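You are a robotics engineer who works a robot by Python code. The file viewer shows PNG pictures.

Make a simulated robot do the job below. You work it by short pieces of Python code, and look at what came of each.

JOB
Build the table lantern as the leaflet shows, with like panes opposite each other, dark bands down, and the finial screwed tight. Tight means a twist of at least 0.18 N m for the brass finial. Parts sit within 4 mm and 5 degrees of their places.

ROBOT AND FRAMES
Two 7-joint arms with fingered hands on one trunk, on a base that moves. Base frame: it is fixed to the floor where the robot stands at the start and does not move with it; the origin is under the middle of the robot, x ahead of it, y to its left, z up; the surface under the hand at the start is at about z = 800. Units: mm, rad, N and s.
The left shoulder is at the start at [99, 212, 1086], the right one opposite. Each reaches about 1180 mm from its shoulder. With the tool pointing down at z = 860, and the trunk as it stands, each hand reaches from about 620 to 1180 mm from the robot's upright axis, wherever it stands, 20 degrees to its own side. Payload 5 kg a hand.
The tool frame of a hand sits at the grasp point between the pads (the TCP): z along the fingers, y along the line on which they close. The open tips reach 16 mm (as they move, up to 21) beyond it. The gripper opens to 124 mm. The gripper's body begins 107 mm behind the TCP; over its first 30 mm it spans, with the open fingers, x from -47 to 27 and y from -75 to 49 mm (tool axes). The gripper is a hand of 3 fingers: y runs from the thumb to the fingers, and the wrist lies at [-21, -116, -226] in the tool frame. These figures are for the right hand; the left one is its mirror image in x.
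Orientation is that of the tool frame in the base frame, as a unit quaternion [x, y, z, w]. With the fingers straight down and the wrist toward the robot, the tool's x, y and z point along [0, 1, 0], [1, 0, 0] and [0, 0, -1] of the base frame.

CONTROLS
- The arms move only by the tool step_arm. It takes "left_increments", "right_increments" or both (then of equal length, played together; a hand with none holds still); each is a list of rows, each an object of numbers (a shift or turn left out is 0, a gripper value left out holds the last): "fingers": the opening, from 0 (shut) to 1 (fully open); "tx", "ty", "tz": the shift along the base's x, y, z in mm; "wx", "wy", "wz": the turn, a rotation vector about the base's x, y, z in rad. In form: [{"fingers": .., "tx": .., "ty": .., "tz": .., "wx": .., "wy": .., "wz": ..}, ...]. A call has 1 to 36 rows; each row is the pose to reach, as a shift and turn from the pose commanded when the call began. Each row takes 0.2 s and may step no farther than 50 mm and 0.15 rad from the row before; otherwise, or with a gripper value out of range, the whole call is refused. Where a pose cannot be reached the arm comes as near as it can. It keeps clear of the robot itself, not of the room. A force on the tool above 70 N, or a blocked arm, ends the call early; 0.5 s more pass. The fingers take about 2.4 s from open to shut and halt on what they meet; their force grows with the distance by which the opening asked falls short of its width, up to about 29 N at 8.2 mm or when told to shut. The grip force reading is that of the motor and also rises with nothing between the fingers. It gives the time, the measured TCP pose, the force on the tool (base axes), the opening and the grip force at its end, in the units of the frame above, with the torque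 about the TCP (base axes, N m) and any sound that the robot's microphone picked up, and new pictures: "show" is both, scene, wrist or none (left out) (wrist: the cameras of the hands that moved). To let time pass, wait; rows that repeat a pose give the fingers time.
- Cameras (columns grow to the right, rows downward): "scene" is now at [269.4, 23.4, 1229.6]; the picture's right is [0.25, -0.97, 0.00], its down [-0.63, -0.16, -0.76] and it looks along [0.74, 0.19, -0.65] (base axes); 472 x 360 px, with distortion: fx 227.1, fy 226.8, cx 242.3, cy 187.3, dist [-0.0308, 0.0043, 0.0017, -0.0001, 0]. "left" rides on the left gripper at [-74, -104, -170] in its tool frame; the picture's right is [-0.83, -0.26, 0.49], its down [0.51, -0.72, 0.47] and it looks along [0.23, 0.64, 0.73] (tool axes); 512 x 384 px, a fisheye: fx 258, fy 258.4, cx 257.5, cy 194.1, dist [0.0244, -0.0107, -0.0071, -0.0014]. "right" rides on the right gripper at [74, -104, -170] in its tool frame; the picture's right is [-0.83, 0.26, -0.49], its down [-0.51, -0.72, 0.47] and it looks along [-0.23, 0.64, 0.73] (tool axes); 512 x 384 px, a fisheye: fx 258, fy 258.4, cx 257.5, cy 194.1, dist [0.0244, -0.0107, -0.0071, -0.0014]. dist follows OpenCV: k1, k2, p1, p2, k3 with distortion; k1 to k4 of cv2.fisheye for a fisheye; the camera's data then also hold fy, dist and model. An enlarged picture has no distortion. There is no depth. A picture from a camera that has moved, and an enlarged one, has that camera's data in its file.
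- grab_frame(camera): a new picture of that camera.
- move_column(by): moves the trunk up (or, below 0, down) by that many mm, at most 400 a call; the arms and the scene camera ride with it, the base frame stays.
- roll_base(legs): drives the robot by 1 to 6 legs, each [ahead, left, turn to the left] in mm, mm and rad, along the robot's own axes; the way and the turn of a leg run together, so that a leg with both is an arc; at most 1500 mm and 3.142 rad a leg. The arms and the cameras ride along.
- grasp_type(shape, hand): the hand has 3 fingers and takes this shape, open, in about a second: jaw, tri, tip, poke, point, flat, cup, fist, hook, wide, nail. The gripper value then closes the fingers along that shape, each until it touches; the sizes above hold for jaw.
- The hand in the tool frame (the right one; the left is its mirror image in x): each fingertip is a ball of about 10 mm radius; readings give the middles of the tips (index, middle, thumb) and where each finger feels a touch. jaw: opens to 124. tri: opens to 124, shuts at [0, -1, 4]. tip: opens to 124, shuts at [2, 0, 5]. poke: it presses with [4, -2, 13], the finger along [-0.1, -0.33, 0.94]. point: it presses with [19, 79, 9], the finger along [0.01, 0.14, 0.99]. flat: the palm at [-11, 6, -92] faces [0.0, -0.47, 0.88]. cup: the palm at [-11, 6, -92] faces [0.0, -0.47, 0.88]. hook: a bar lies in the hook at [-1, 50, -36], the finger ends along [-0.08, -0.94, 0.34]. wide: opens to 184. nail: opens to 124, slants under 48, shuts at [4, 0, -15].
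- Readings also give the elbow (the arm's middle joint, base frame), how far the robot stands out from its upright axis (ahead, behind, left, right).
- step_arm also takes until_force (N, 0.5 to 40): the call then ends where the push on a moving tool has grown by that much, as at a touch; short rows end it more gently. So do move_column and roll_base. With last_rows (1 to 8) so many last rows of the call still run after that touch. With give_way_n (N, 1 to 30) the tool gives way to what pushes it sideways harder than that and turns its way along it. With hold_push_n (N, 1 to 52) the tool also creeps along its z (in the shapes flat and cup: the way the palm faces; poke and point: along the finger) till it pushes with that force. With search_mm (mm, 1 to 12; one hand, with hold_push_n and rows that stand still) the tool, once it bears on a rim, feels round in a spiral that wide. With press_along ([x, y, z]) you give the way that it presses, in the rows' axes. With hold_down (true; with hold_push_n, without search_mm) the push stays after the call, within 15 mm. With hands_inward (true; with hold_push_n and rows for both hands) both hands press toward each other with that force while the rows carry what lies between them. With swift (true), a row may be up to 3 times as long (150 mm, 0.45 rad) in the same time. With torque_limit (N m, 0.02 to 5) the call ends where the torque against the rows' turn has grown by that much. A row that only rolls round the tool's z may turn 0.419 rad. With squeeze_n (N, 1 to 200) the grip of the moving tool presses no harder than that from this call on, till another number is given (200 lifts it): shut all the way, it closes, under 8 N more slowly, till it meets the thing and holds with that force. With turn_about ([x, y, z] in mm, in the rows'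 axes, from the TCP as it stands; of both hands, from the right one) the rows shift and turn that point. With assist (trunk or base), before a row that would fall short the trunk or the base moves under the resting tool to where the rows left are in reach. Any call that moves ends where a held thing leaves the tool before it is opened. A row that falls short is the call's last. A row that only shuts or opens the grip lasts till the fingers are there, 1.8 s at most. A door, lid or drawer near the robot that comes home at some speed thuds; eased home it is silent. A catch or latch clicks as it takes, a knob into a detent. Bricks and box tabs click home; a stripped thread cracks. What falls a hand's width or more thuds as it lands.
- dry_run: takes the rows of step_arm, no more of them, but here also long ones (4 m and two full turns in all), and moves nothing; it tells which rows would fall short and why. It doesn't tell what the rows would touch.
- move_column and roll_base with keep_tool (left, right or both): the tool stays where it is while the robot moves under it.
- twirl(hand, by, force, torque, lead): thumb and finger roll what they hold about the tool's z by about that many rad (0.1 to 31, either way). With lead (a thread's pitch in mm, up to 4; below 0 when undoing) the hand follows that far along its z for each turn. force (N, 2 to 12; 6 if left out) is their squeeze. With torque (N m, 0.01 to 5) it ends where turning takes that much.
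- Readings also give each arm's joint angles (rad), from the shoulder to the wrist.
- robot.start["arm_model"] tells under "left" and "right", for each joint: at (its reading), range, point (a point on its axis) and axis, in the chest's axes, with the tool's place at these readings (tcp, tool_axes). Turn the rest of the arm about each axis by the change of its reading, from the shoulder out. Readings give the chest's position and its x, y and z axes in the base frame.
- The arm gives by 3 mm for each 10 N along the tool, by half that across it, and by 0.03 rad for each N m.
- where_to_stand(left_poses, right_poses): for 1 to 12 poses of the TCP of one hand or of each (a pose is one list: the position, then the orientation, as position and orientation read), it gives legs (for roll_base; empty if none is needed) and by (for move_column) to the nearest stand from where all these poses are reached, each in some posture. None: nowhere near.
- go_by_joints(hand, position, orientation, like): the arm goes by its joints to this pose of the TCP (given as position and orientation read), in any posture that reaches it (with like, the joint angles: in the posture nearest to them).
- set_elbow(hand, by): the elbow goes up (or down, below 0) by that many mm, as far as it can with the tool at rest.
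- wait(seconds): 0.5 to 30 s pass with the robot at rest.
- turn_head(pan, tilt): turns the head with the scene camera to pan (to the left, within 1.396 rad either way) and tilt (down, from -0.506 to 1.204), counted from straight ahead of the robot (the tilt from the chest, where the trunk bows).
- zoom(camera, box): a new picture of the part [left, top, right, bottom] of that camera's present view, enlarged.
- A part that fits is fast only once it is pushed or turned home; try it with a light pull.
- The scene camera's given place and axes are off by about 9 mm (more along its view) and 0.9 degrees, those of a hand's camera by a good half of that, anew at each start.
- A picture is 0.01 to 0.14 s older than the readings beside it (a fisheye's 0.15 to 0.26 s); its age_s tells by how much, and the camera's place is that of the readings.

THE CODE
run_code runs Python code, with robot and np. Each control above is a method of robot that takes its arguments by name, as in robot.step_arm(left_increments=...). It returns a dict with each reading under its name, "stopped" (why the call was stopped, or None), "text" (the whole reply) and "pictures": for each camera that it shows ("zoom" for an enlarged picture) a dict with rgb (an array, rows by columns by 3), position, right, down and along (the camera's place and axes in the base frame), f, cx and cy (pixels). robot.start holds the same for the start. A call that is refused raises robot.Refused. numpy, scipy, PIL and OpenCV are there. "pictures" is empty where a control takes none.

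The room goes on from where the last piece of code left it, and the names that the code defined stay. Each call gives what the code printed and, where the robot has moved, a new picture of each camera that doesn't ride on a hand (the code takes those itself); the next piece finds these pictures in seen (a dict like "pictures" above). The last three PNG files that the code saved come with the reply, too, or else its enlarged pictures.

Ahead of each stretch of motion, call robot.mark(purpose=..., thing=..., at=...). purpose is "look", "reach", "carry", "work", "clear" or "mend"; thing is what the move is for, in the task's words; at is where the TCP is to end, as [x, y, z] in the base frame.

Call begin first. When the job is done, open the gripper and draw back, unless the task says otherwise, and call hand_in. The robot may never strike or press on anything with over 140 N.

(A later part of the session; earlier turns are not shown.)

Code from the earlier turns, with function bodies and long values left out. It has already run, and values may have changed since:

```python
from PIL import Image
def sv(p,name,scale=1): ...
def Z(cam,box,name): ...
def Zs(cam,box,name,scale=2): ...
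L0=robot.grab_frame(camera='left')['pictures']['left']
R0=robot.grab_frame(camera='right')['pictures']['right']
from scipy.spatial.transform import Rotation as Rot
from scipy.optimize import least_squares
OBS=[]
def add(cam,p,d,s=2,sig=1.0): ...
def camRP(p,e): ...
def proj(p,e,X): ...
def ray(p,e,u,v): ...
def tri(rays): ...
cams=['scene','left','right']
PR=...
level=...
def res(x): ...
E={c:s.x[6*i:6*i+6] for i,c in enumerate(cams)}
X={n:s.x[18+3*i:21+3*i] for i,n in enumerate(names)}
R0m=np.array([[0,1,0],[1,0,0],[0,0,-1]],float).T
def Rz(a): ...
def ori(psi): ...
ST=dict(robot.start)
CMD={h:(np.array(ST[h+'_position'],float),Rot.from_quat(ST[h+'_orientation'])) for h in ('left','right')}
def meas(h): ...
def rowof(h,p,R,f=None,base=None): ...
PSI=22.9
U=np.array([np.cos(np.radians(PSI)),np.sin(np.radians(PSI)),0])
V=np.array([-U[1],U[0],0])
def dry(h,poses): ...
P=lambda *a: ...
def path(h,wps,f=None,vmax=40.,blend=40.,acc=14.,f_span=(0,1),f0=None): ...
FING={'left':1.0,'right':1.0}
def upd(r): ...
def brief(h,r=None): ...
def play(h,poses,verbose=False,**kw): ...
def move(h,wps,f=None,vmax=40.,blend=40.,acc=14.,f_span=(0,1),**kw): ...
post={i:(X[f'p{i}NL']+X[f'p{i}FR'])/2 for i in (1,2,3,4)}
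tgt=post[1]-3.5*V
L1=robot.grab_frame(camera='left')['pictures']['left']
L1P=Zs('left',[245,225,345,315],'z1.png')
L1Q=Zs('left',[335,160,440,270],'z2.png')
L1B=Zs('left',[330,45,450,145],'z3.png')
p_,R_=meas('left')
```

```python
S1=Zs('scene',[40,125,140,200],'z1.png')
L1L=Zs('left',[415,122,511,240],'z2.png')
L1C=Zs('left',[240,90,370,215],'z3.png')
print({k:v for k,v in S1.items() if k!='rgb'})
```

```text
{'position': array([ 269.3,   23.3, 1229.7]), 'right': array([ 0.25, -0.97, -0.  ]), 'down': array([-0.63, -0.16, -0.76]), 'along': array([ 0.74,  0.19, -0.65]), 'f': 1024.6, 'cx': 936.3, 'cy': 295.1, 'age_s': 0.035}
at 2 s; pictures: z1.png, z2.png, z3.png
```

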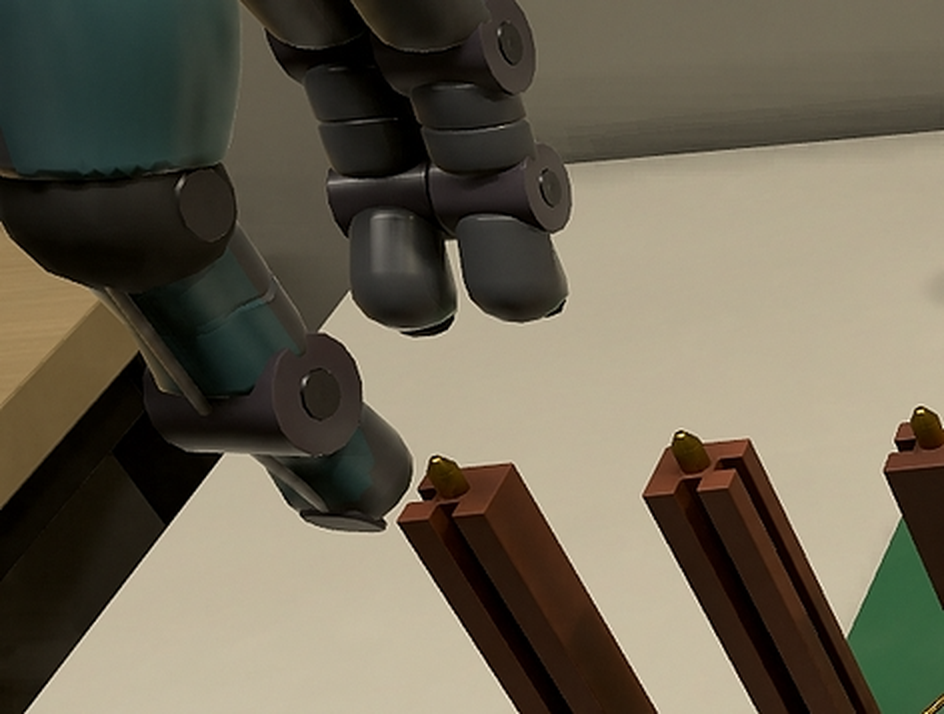

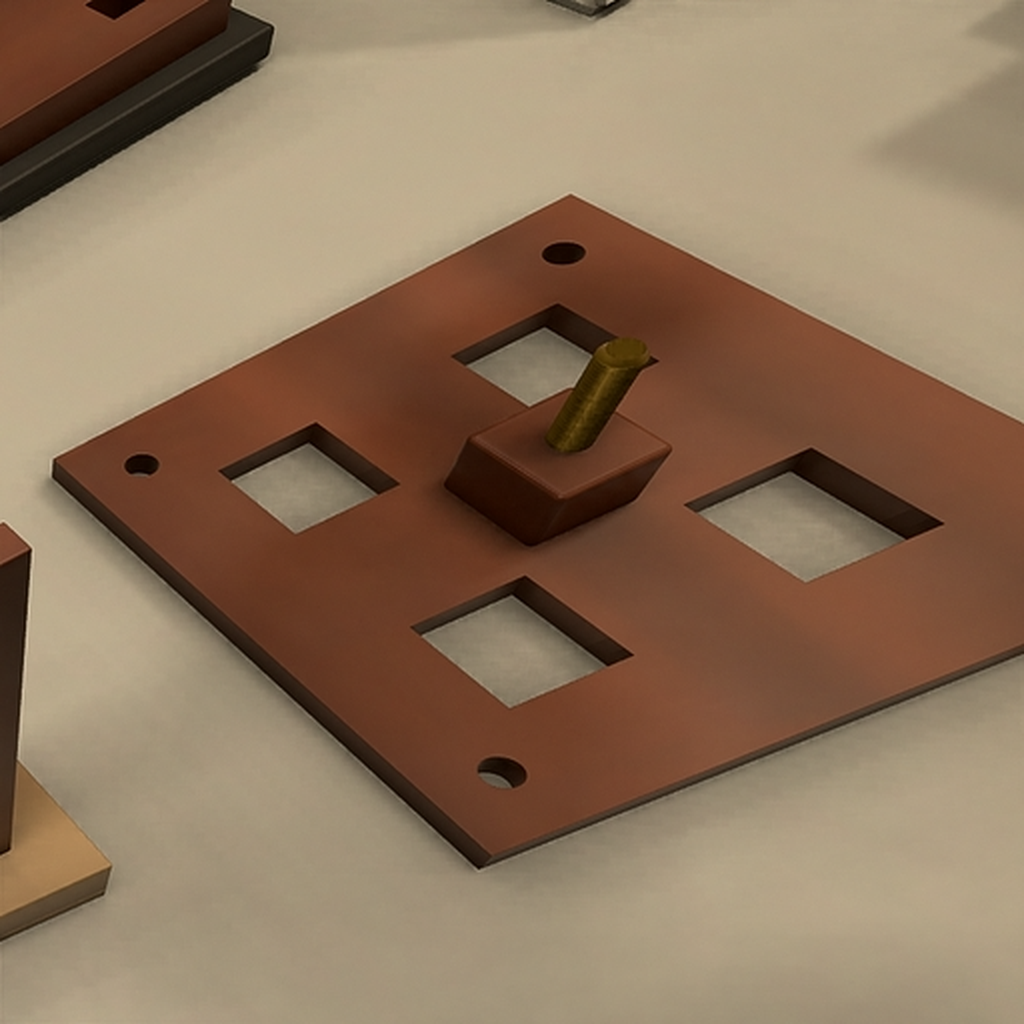

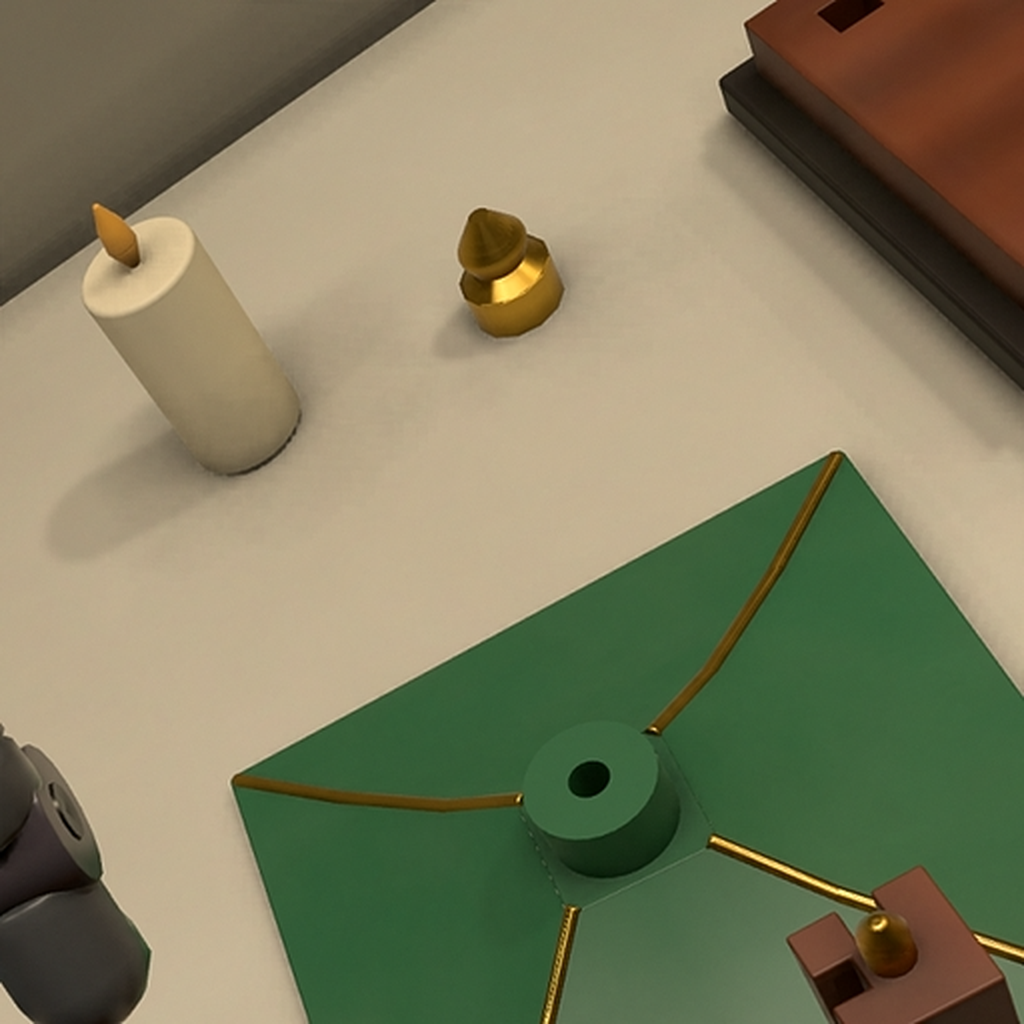

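```python
r=robot.grab_frame(camera='left'); print(r['text']); print(r.keys())
np.set_printoptions(precision=4)
def camtool(p,pos,quat):
    R=Rot.from_quat(quat); Rc,C=camRP(p,np.zeros(6))
    return R.inv().apply(C-np.array(pos)), (R.inv().as_matrix()@Rc).T
print(camtool(L0,robot.start['left_position'],robot.start['left_orientation']))
print(camtool(L1,ST['left_position'],ST['left_orientation']))
print(camtool(R0,robot.start['right_position'],robot.start['right_orientation']))
print(ST['left_orientation'],ST['left_joint angles'])
np.set_printoptions(precision=2)
```

```text
taken
dict_keys(['stopped', 'text', 'taken', 'pictures'])
(array([ -74.5739, -102.6058, -170.3117]), array([[-0.8316, -0.2626,  0.4894],
       [ 0.5056, -0.7225,  0.4715],
       [ 0.2298,  0.6396,  0.7336]]))
(array([ -72.49  , -103.2971, -169.747 ]), array([[-0.8308, -0.2617,  0.4913],
       [ 0.5071, -0.7199,  0.4739],
       [ 0.2296,  0.6428,  0.7308]]))
(array([  71.6, -103.4, -171.7]), array([[-0.831 ,  0.2609, -0.4913],
       [-0.506 , -0.7213,  0.4729],
       [-0.231 ,  0.6416,  0.7315]]))
[0.555, 0.832, 0.001, 0.001] [0.757, 1.524, 0.323, 2.412, 1.264, -1.663, 1.147]
at 2 s; pictures: none, as the robot has not moved
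```

```python
r=robot.wait(seconds=0.5); upd(r); brief('left'); print(ST['left_fingertips'],ST['left_orientation'],ST['left_joint angles'])
L1b=robot.grab_frame(camera='left')['pictures']['left']
print(L1b['position']); print(camtool(L1b,ST['left_position'],ST['left_orientation']))
add('left',L1P,dict(p1FL=(95,349),p1FR=(239,269),p1NR=(293,426),p1t=(150,361),p1NLb=(641,758),p1NRb=(749,707),p2FL=(516,120),p2FR=(673,33),p2NR=(753,185),p2NL=(588,273),p2t=(598,117),p2NLb=(957,612),rkNL=(584,895),rNL=(520,436)),sig=2)
add('left',L1Q,dict(p3FL=(93,417),p3FR=(224,345),p3NR=(308,456),p3NL=(169,530),p3t=(183,401),p3NLb=(332,862),p3NRb=(426,819),p4FL=(483,207),p4FR=(629,125),p4NR=(742,230),p4NL=(585,314),p4t=(607,173),p4NLb=(610,735),p4NRb=(709,687),rkNR=(864,710),tFL=(775,94),thFL=(909,102)),sig=2)
add('left',L1B,dict(bFL=(60,594),bFR=(435,338),bNR=(784,493),bNL=(294,795),hFL=(136,581),hFR=(418,393),hNR=(658,510),hNL=(314,723),hC=(371,549),bNLb=(300,828),bNRb=(777,540),rFR=(127,901)))
add('left',L1L,dict(tFL=(54,459),tFR=(570,194),tNL=(488,858),thFL=(141,464),thFR=(563,253),thNL=(502,773),stud=(626,352)),sig=1.5)
add('left',L1C,dict(flame=(96,205),ctop=(135,267),fin=(481,215),roofh=(589,779),rFL=(233,781),rFR=(839,452)),sig=1.5)
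def viewkey(c,p): return (c,)+tuple(np.round(p['position'],0))
def BA(show=None,vs=(0.25,0.0006)):
    global E,X,EV
    cnt={}
    for o in OBS: cnt.setdefault(o[2],set()).add(viewkey(o[0],o[1]))
    nm=sorted(n for n in cnt if len(cnt[n])>1)
    ob=[o for o in OBS if o[2] in nm]
    views=sorted({viewkey(o[0],o[1]) for o in ob})
    Xi={n:tri([ray(o[1],E[o[0]],o[3],o[4]) for o in ob if o[2]==n]) for n in nm}
    grp={}
    for o in ob: grp.setdefault(id(o[1]),[]).append(o)
    ix={n:i for i,n in enumerate(nm)}; nv=len(views)
    G=[(g[0][0],g[0][1],views.index(viewkey(g[0][0],g[0][1])),np.array([ix[o[2]] for o in g]),np.array([[o[3],o[4]] for o in g]),np.array([o[5] for o in g])) for g in grp.values()]
    vsig=np.array([vs[0]]*3+[vs[1]]*3)
    def res(x):
        Ec={c:x[6*i:6*i+6] for i,c in enumerate(cams)}
        ev=x[18:18+6*nv].reshape(-1,6); Xa=x[18+6*nv:].reshape(-1,3)
        r=[((proj(p,Ec[c]+ev[k],Xa[ii])-uv)/(0.35*s[:,None])).ravel() for c,p,k,ii,uv,s in G]
        r+=[Ec[c]/PR[c] for c in cams]+[(ev/vsig).ravel()]
        for g in level:
            z=Xa[[ix[n] for n in g if n in ix],2]; r.append((z-z.mean())/0.3)
        return np.concatenate(r)
    x0=np.concatenate([E[c] for c in cams]+[np.zeros(6*nv)]+[Xi[n] for n in nm])
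    s=least_squares(res,x0,x_scale='jac',loss='soft_l1',f_scale=2.)
    E={c:s.x[6*i:6*i+6] for i,c in enumerate(cams)}
    EV={v:s.x[18+6*i:24+6*i] for i,v in enumerate(views)}
    X={n:s.x[18+6*nv+3*i:21+6*nv+3*i] for i,n in enumerate(nm)}
    cov=np.linalg.inv(s.jac.T@s.jac); sd=np.sqrt(np.diag(cov))
    print('rms',np.sqrt(np.mean(s.fun**2)))
    for i,c in enumerate(cams): print(c,E[c][:3],np.degrees(E[c][3:]),'sd',sd[6*i:6*i+3],np.degrees(sd[6*i+3:6*i+6]))
    for v in views: print(v[0],np.array(v[1:]),EV[v][:3],np.degrees(EV[v][3:]))
    for n in (show or nm): print(n,X[n],sd[18+6*nv+3*ix[n]:21+6*nv+3*ix[n]])
BA()
```

```text
left t 2.4 pos [ 538.2  414.5 1008.5] err [ 1.01 -2.57  0.5 ] roterr(deg) [-0.03 -0.25 -0.06] F [1.0, 1.0, 0.5] T [-0.02, 0.06, 0.03] open 41.4 gf 0.0 stopped None
[[-7.3, 31.2, 5.2], [15.3, 31.4, 5.1], [-0.1, -33.2, 4.0]] [0.553, 0.833, 0.001, 0.002] [0.757, 1.529, 0.321, 2.412, 1.264, -1.663, 1.154]
[ 470.6  306.2 1178. ]
(array([ -73.94, -103.68, -169.74]), array([[-0.83, -0.26,  0.49],
       [ 0.51, -0.72,  0.47],
       [ 0.23,  0.64,  0.73]]))
rms 0.881364816630293
scene [ -3.58 -15.    -2.13] [-0.72 -0.98  1.05] sd [1.85 2.1  2.42] [0.08 0.14 0.13]
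left [ 2.74 -0.66 -7.15] [0.13 0.03 0.07] sd [1.58 1.47 2.15] [0.11 0.1  0.14]
right [-3.58  0.82  3.11] [ 0.14 -0.21  0.12] sd [1.86 1.54 2.25] [0.12 0.12 0.14]
left [ 458.  409. 1301.] [-0.05 -0.05 -0.08] [ 0.05 -0.01  0.04]
left [ 470.  307. 1178.] [0.07 0.04 0.06] [-0.05  0.01 -0.04]
right [ 629.   14. 1302.] [-0.03  0.01  0.01] [ 0. -0.  0.]
scene [ 269.   23. 1230.] [-0.01 -0.02 -0.  ] [-0. -0.  0.]
bFL [937.24 341.63 836.34] [1.36 1.27 2.79]
bFR [996.15 202.6  836.36] [1.54 1.49 2.79]
bNL [798.45 282.56 836.53] [1.16 1.1  2.76]
bNLb [798.68 282.47 819.77] [1.17 1.11 2.78]
bNR [857.64 143.85 836.09] [1.35 1.35 2.76]
bNRb [857.34 143.94 819.67] [1.36 1.35 2.78]
ctop [881.01 510.2  875.8 ] [1.37 1.21 2.77]
fin [895.33 419.2  839.48] [1.33 1.2  2.8 ]
flame [880.71 509.59 900.52] [1.35 1.21 2.74]
hC [896.78 242.53 836.68] [1.31 1.27 2.77]
hFL [926.86 314.66 836.33] [1.34 1.26 2.78]
hFR [969.35 213.55 836.3 ] [1.47 1.42 2.78]
hNL [825.68 271.8  836.59] [1.19 1.14 2.76]
hNR [868.25 170.88 836.45] [1.33 1.32 2.77]
n1F [797.37 -36.04 955.16] [1.61 1.63 2.65]
n1N [706.08 -74.17 955.02] [1.64 1.69 2.64]
n2F [816.25 -81.89 955.3 ] [1.73 1.77 2.65]
n2N [ 724.68 -120.13  955.09] [1.82 1.84 2.65]
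n3F [ 834.18 -124.63  954.98] [1.85 1.9  2.65]
n3N [ 743.2  -162.13  955.38] [1.94 1.97 2.65]
n4F [ 854.65 -173.5   955.1 ] [2.06 2.07 2.66]
n4N [ 762.94 -211.33  955.2 ] [2.05 2.12 2.65]
nrFL [797.97  -7.01 842.89] [1.58 1.6  2.78]
nrNL [684.35 -54.12 842.93] [1.62 1.68 2.76]
nrNLb [684.29 -54.17 804.36] [1.63 1.71 2.79]
p1FR [544.82 411.65 976.67] [1.16 1.07 2.59]
p1NL [521.96 420.77 976.68] [1.2  1.1  2.59]
p1NLb [521.87 420.87 828.73] [1.27 1.14 2.76]
p1NR [528.79 404.72 976.34] [1.17 1.09 2.59]
p1NRb [528.79 405.32 827.56] [1.25 1.12 2.76]
p1t [533.61 416.26 985.62] [1.17 1.09 2.59]
p2FL [557.37 381.72 976.34] [1.12 1.04 2.59]
p2FR [564.19 365.72 976.33] [1.11 1.03 2.59]
p2NL [541.22 374.88 976.42] [1.14 1.06 2.59]
p2NLb [541.05 375.14 828.54] [1.22 1.1  2.76]
p2NR [548.01 358.93 976.16] [1.13 1.05 2.59]
p2NRb [547.79 359.27 827.75] [1.21 1.1  2.76]
p2t [552.73 370.42 985.61] [1.12 1.04 2.58]
p3FL [576.17 335.9  976.68] [1.09 1.02 2.59]
p3FR [583.07 319.82 976.63] [1.08 1.02 2.59]
p3NL [560.61 329.27 976.15] [1.11 1.04 2.59]
p3NLb [560.26 329.4  828.63] [1.19 1.09 2.75]
p3NR [567.24 313.15 976.19] [1.1  1.04 2.59]
p3NRb [567.12 313.32 827.8 ] [1.18 1.09 2.76]
p3t [571.93 324.74 985.47] [1.09 1.03 2.58]
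p4FL [595.53 290.14 976.53] [1.08 1.03 2.59]
p4FR [602.24 273.96 976.53] [1.08 1.03 2.59]
p4NL [579.29 283.16 976.54] [1.1  1.04 2.59]
p4NLb [579.24 283.35 828.64] [1.18 1.09 2.75]
p4NR [586.35 267.16 976.16] [1.1  1.05 2.59]
p4NRb [586.02 267.76 827.81] [1.18 1.1  2.75]
p4t [590.73 278.51 985.71] [1.08 1.04 2.58]
rFL [744.05 506.28 806.21] [1.46 1.15 3.05]
rFR [800.54 337.72 806.74] [1.22 1.08 2.83]
rNL [575.38 448.52 807.68] [1.24 1.1  2.79]
rkNL [503.73 430.   828.31] [1.3  1.17 2.76]
rkNR [580.44 247.89 825.95] [1.2  1.13 2.75]
roofh [688.16 393.41 852.96] [1.11 1.   2.73]
stud [670.01 137.12 868.85] [1.24 1.23 2.69]
tFL [709.86 227.21 812.84] [1.17 1.12 2.77]
tFR [760.02  97.73 813.09] [1.36 1.36 2.77]
tNL [580.57 177.14 812.63] [1.27 1.23 2.75]
tNLb [579.88 176.55 804.07] [1.28 1.23 2.77]
tNR [630.83  47.1  812.93] [1.43 1.45 2.76]
thFL [701.63 208.07 812.95] [1.18 1.14 2.76]
thFR [741.2  106.1  812.83] [1.33 1.33 2.77]
thNL [599.4  168.47 813.12] [1.26 1.23 2.75]
thNR [639.02  66.42 813.07] [1.4  1.41 2.76]
at 2 s; pictures: scene
```

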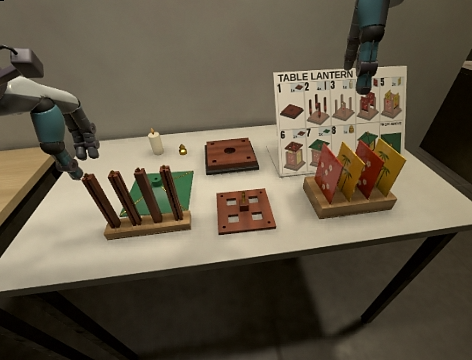

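```python
from PIL import ImageDraw
def tipsW(h):
    p,R=meas(h); return p+R.apply(np.array(ST[h+'_fingertips']))
def sphere_outline(C,c,r,n=60):
    d=c-C; D=np.linalg.norm(d); d/=D
    a=np.cross(d,[0,0,1.]); a/=np.linalg.norm(a); b=np.cross(d,a)
    t=np.linspace(0,2*np.pi,n)
    return c-d*r*r/D+r*np.sqrt(1-r*r/D/D)*(np.outer(np.cos(t),a)+np.outer(np.sin(t),b))
def overlay(p,e,name,spheres=(),lines=(),pts=(),s=2):
    im=Image.fromarray(p['rgb']); im=im.resize((im.width*s,im.height*s),Image.LANCZOS); d=ImageDraw.Draw(im)
    T=lambda Q:[tuple((q+0.5)*s-0.5) for q in proj(p,e,np.atleast_2d(Q))]
    R,C=camRP(p,e)
    for c,r in spheres: d.line(T(sphere_outline(C,np.array(c,float),r)),fill=(0,255,0),width=1)
    for l in lines: d.line(T(np.array(l)),fill=(0,255,255),width=1)
    for q in pts:
        (u,v),=T(np.array(q)); d.line([(u-5,v),(u+5,v)],fill=(255,0,255)); d.line([(u,v-5),(u,v+5)],fill=(255,0,255))
    im.save(name)
S2=robot.zoom(camera='scene',box=[48,132,118,190])['pictures']['zoom']
L2=robot.zoom(camera='left',box=[190,180,320,320])['pictures']['zoom']
R2=robot.zoom(camera='right',box=[190,150,400,360])['pictures']['zoom']
overlay(S2,E['scene'],'z1.png',[(c,10) for c in tipsW('left')],pts=[X['p1t']])
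overlay(L2,E['left'],'z2.png',[(c,10) for c in tipsW('left')],pts=[X['p1t']])
overlay(R2,E['right'],'z3.png',[(c,10) for c in tipsW('right')])
```

```text
at 2 s; pictures: z1.png, z2.png, z3.png
```

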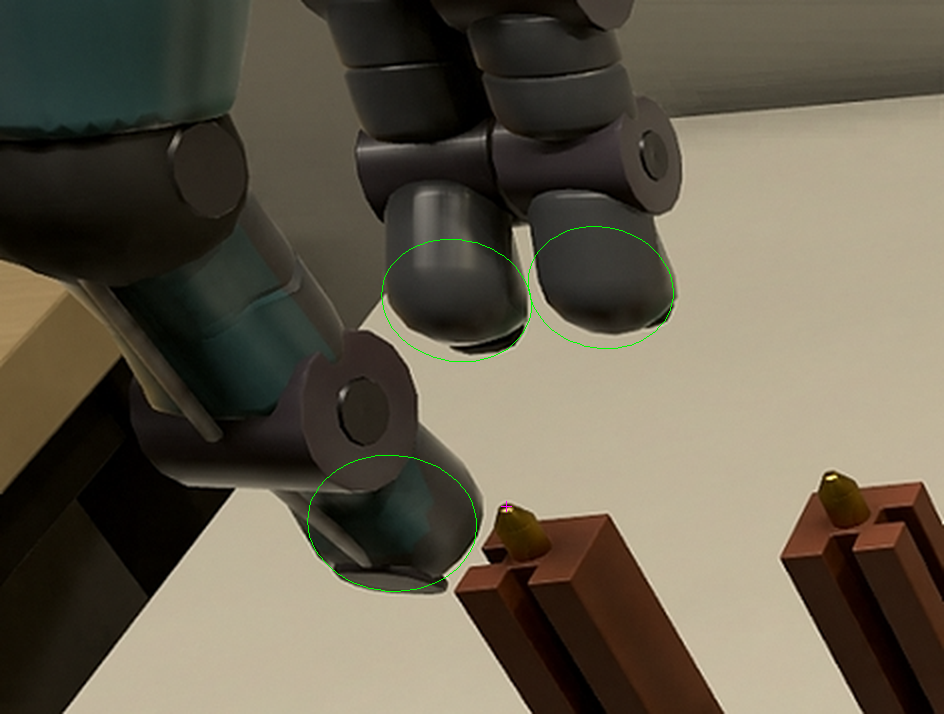

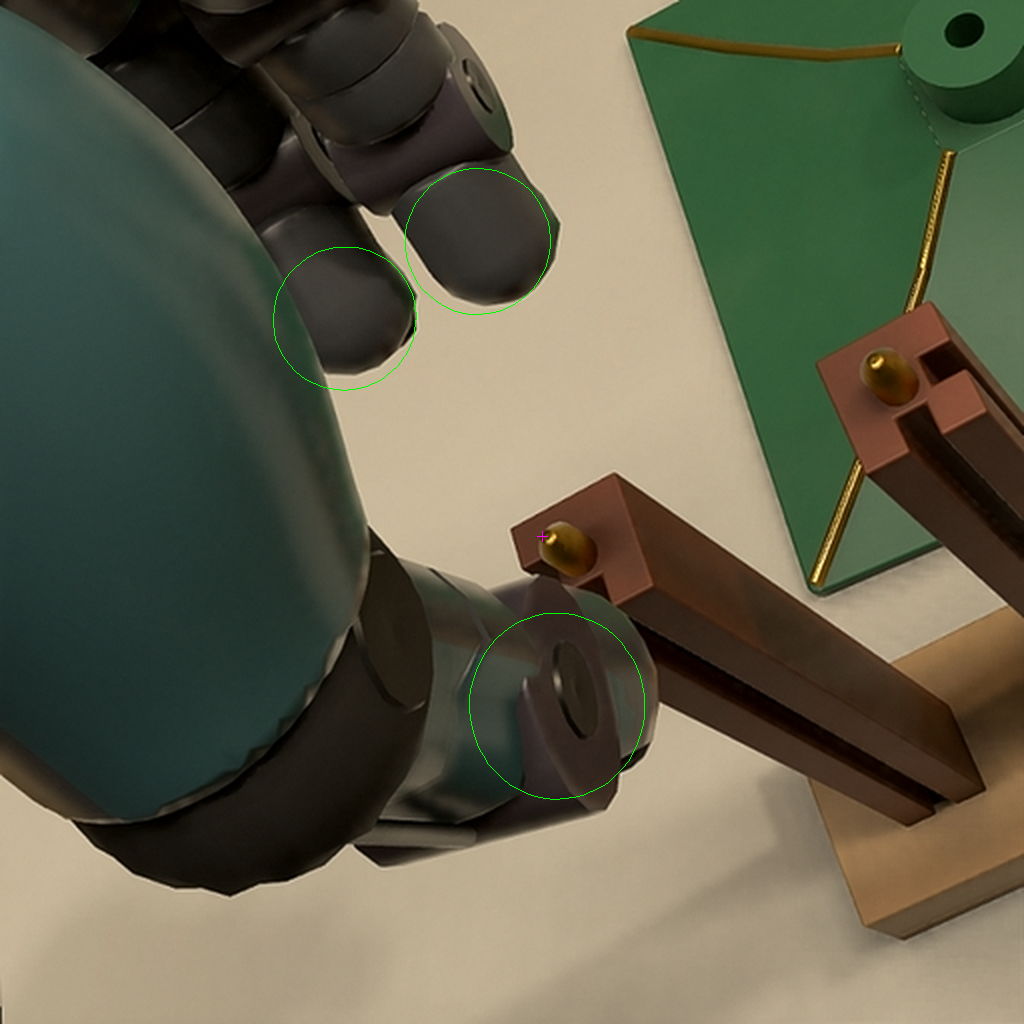

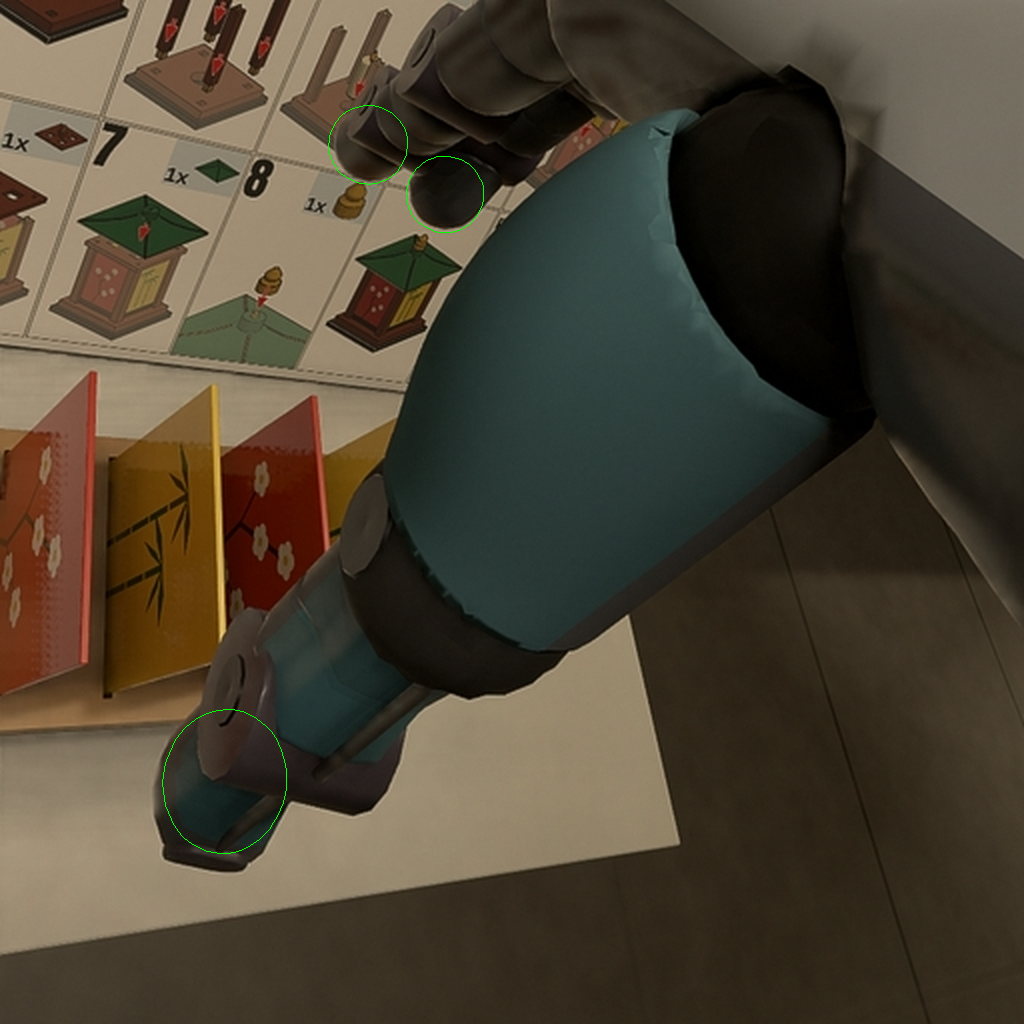

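```python
post={i:(X[f'p{i}NL']+X[f'p{i}FR'])/2 for i in (1,2,3,4)}
print(post)
g=P(534.4,413.8,951)
robot.mark(purpose='reach',thing='post',at=g.tolist())
r=move('left',[(g+[0,0,35],ori(PSI)),(g,ori(PSI))],vmax=25,f=34/124)
S2=robot.zoom(camera='scene',box=[55,140,135,205])['pictures']['zoom']
L2=robot.zoom(camera='left',box=[190,180,340,330])['pictures']['zoom']
sv(S2,'z1.png',2); sv(L2,'z2.png',2)
```

```text
{1: array([533.39, 416.21, 976.68]), 2: array([552.7 , 370.3 , 976.37]), 3: array([571.84, 324.55, 976.39]), 4: array([590.77, 278.56, 976.54])}
left joints allow a turn about the tool's z of: [3.84, -2.094]
left t 3.7 pos [534.5 412.5 952.1] err [ 0.1 -1.3  1.1] roterr(deg) [-0.03 -0.25  0.1 ] F [0.3, -0.5, -0.1] T [0.07, 0.0, -0.02] open 35.7 gf 0.1 stopped None
at 4 s; pictures: scene, z1.png, z2.png
```

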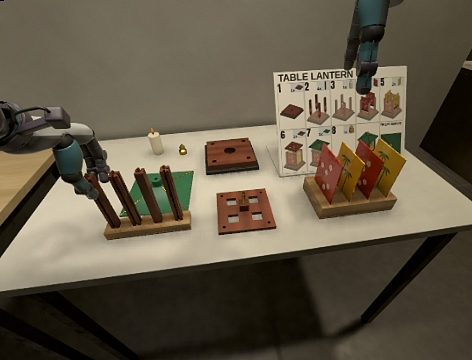

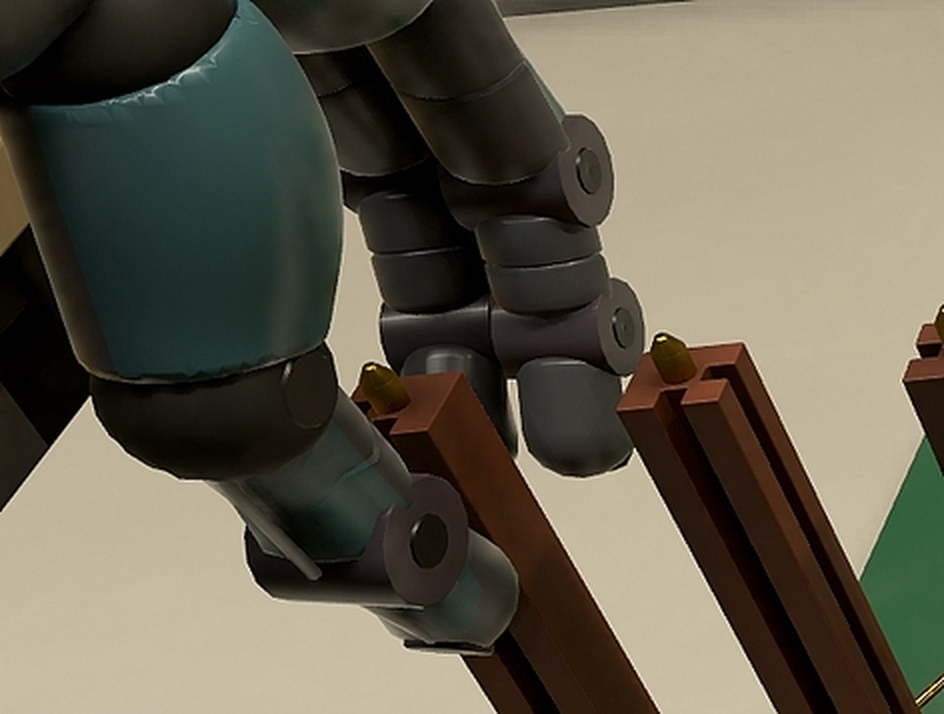

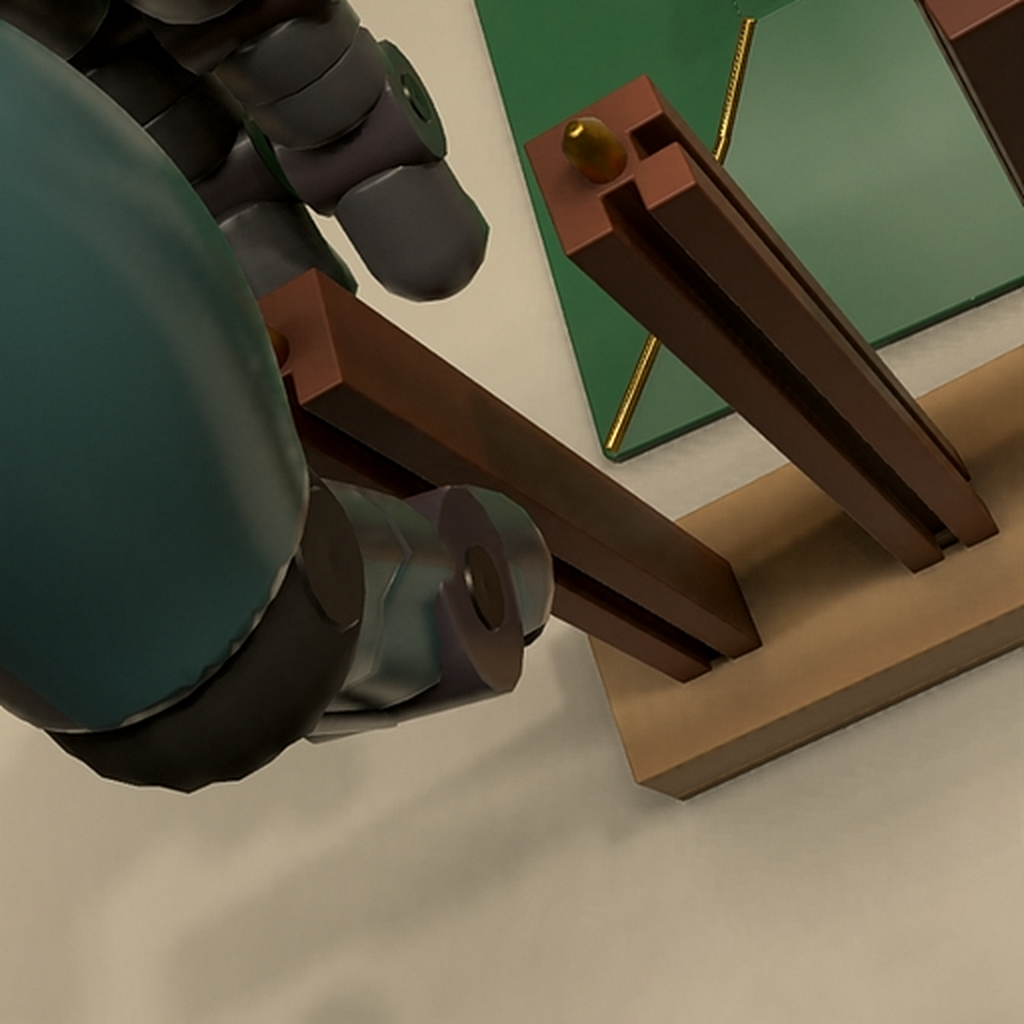

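```python
add('left',L2,dict(p1FR=(315,267),p1NR=(343,381),p1NLb=(684,683),p1NRb=(762,646),p2FL=(525,145),p2FR=(644,74),p2NR=(697,183),p2NL=(569,256),p2t=(574,128),p2NLb=(913,572),p2NRb=(998,532),rkNL=(638,783),rNL=(614,459)),sig=1.5)
def grip(h,f,n=1,**kw):
    p,R=CMD[h]
    return play(h,[(p,R,f)]*n,**kw)
r=grip('left',0.0,2,verbose=True,squeeze_n=20)
S3=robot.zoom(camera='scene',box=[55,140,135,205])['pictures']['zoom']
L3=robot.zoom(camera='left',box=[190,180,340,330])['pictures']['zoom']
sv(S3,'z1.png',2); sv(L3,'z2.png',2)
```

```text
t: 5.2
left_position: [534.4, 412.1, 951.6]
left_orientation: [0.553, 0.833, 0.001, 0.001]
left_ft_force: [-0.4, -0.7, -0.2]
left_mean force: [0.06, -0.08, 0.29]
left_ft_torque: [0.07, 0.0, -0.09]
left_opening: 10.0
left_grasp_force: 19.6
left_shape: jaw
left_fingertips: [[-8.8, 1.9, 2.3], [16.2, 17.0, 5.5], [1.3, -13.2, 2.4]]
left_touch: [[-0.9, 0.4, 1.7], [15.1, 11.2, 4.7], [1.5, -5.8, 2.4]]
left_joint angles: [0.674, 1.379, 0.321, 2.464, 1.108, -1.71, 1.131]
left_elbow: [134.8, 684.8, 1008.4]
right_position: [732.6, -57.6, 1130.7]
right_orientation: [0.707, 0.707, 0.0, 0.0]
right_ft_force: [0.2, 0.5, -0.5]
right_mean force: [-0.11, 0.02, 0.27]
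right_ft_torque: [0.01, -0.01, 0.04]
right_opening: 123.6
right_grasp_force: 0.1
right_shape: jaw
right_fingertips: [[9.1, 70.9, 3.9], [-16.0, 71.7, 5.1], [-0.2, -72.4, 2.1]]
right_joint angles: [2.135, 0.494, -0.857, 1.885, 1.028, -2.011, 1.038]
right_elbow: [534.4, -412.4, 1078.4]
left joints allow a turn about the tool's z of: [3.84, -2.094]
trunk travel left (down, up): [-275.0, 288.0]
robot x, y, heading: [-1.0, 0.1, 0.0]
stands out: [829.0, 297.0, 773.0, 506.0]
chest position: [82.6, 1.5, 1099.0]
chest axes: [[0.8073, 0.0, -0.5901], [0.0, 1.0, 0.0], [0.5901, 0.0, 0.8073]]
head pan, tilt: [0.25, 0.705]
left t 5.2 pos [534.4 412.1 951.6] err [ 0.  -1.7  0.6] roterr(deg) [ 0.03 -0.16 -0.06] F [-0.4, -0.7, -0.2] T [0.07, 0.0, -0.09] open 10.0 gf 19.6 stopped None
at 5 s; pictures: scene, z1.png, z2.png
```

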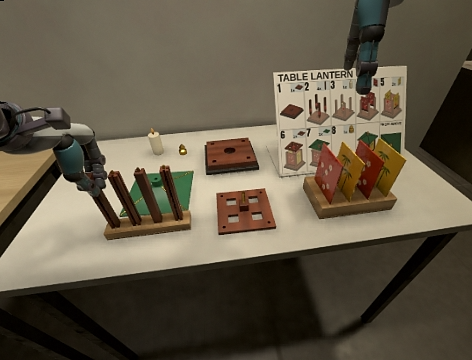

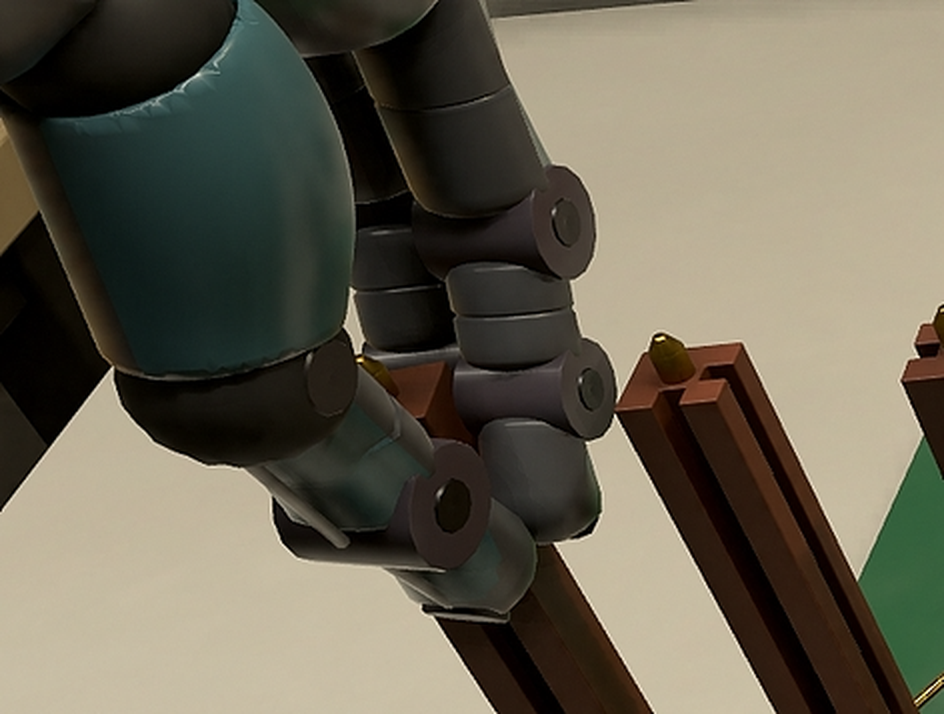

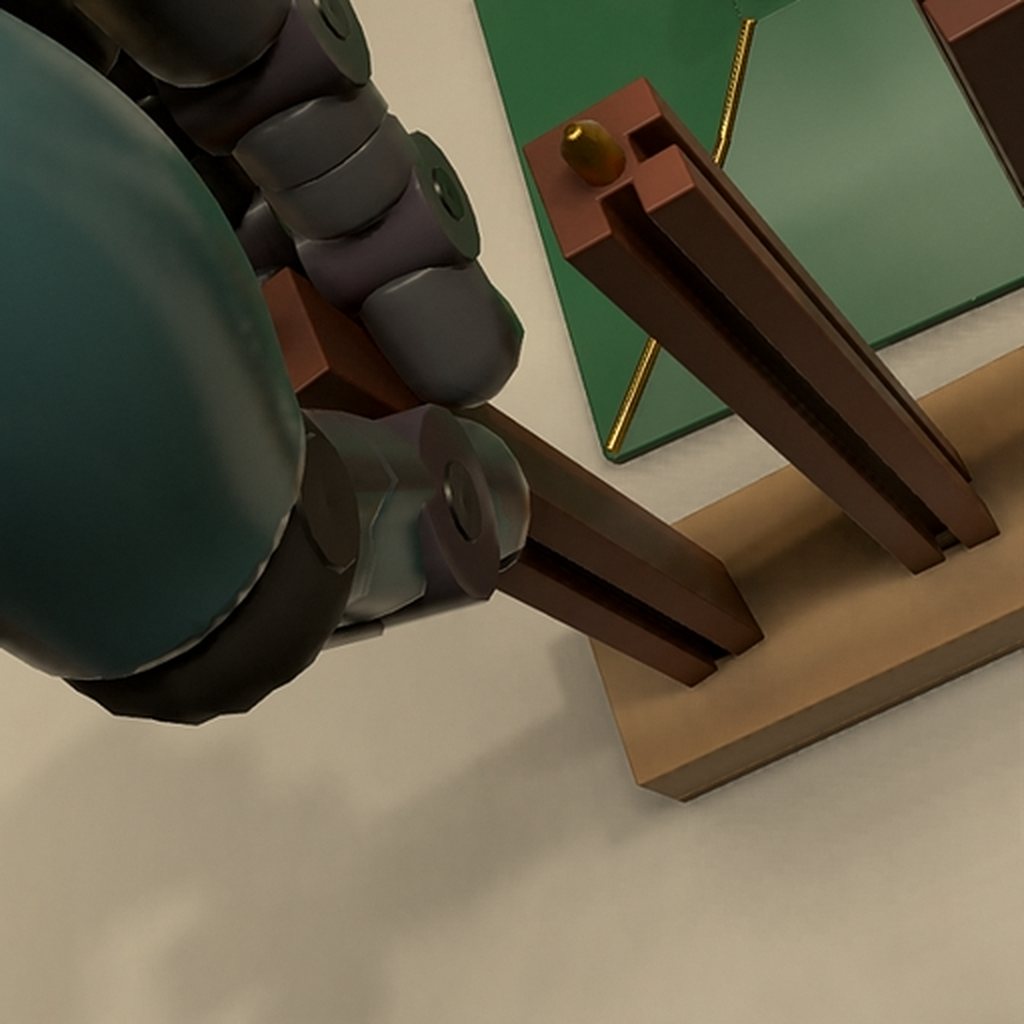

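```python
robot.mark(purpose='mend',thing='post',at=CMD['left'][0].tolist())
r=grip('left',40/124,1)
r=robot.grasp_type(shape='tip',hand='left'); upd(r); FING['left']=1.0; brief('left'); print(ST['left_fingertips'])
L3=robot.zoom(camera='left',box=[190,180,340,330])['pictures']['zoom']
L3f=robot.grab_frame(camera='left')['pictures']['left']
sv(L3f,'z1.png',2); sv(L3,'z2.png',2)
```

```text
left joints allow a turn about the tool's z of: [3.84, -2.094]
left t 6.8 pos [534.4 412.4 952.3] err [ 0.  -1.4  1.3] roterr(deg) [-0.03 -0.25  0.1 ] F [0.3, 0.5, -0.2] T [0.03, 0.0, 0.01] open 40.7 gf 0.0 stopped None
left t 7.8 pos [534.3 412.4 952.3] err [-0.1 -1.4  1.3] roterr(deg) [-0.03 -0.25  0.1 ] F [-0.1, -1.1, 0.2] T [-0.02, 0.02, -0.01] open 112.8 gf 0.2 stopped None
[[-1.0, 66.8, 4.5], [13.0, -4.4, -52.3], [0.2, -72.1, 1.8]]
at 8 s; pictures: scene, z1.png, z2.png
```

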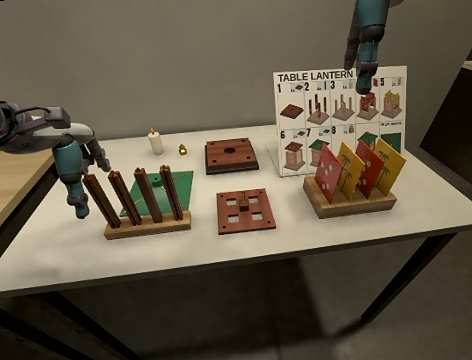

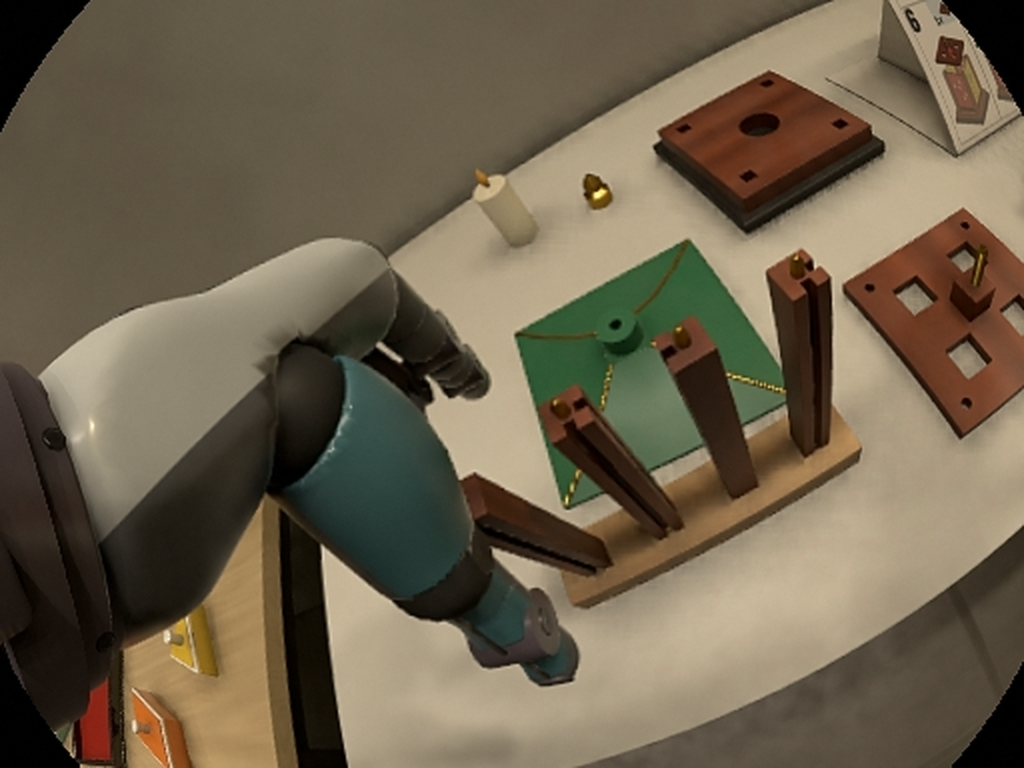

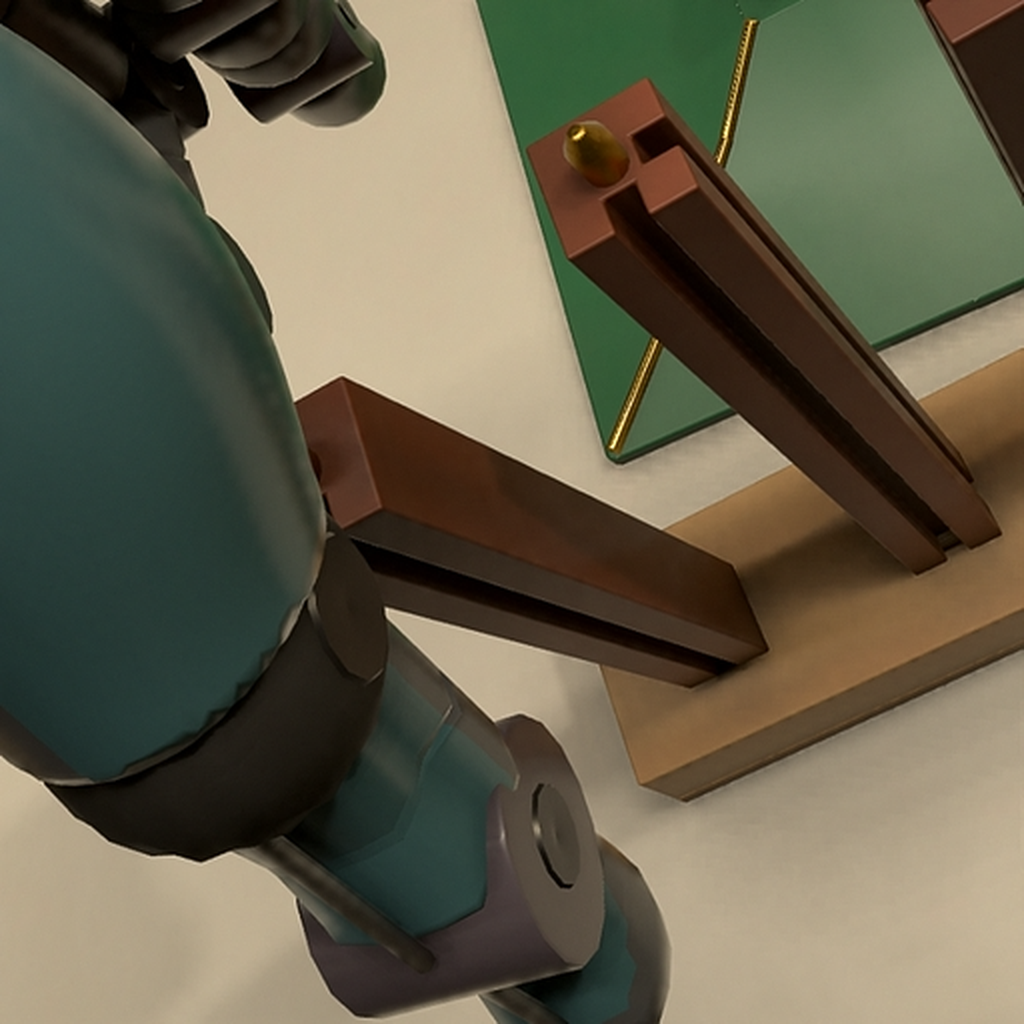

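```python
print(r['text'])
S3=robot.zoom(camera='scene',box=[45,130,135,205])['pictures']['zoom']
S4=robot.zoom(camera='scene',box=[60,160,170,245])['pictures']['zoom']
sv(S3,'z1.png',2); sv(S4,'z2.png',2)
```

```text
t: 7.8
left_position: [534.3, 412.4, 952.3]
left_orientation: [0.552, 0.834, 0.001, 0.002]
left_ft_force: [-0.1, -1.1, 0.2]
left_ft_torque: [-0.02, 0.02, -0.01]
left_opening: 112.8
left_grasp_force: 0.2
left_shape: tip
left_fingertips: [[-1.0, 66.8, 4.5], [13.0, -4.4, -52.3], [0.2, -72.1, 1.8]]
left_joint angles: [0.675, 1.381, 0.321, 2.464, 1.11, -1.71, 1.134]
left_elbow: [136.0, 685.1, 1007.5]
right_position: [732.4, -57.6, 1130.9]
right_orientation: [0.707, 0.707, 0.0, 0.0]
right_ft_force: [0.2, 0.2, 0.4]
right_ft_torque: [0.03, 0.03, 0.02]
right_opening: 123.6
right_grasp_force: 0.1
right_shape: jaw
right_fingertips: [[9.1, 70.9, 3.9], [-16.0, 71.7, 5.1], [-0.2, -72.4, 2.1]]
right_joint angles: [2.135, 0.494, -0.857, 1.885, 1.028, -2.011, 1.038]
right_elbow: [534.4, -412.4, 1078.4]
trunk travel left (down, up): [-275.0, 288.0]
robot x, y, heading: [-1.0, 0.1, 0.0]
stands out: [828.0, 297.0, 773.0, 506.0]
chest position: [82.5, 1.5, 1099.0]
chest axes: [[0.8074, 0.0, -0.59], [0.0, 1.0, 0.0], [0.59, 0.0, 0.8074]]
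head pan, tilt: [0.25, 0.705]
at 10 s; pictures: z1.png, z2.png
```

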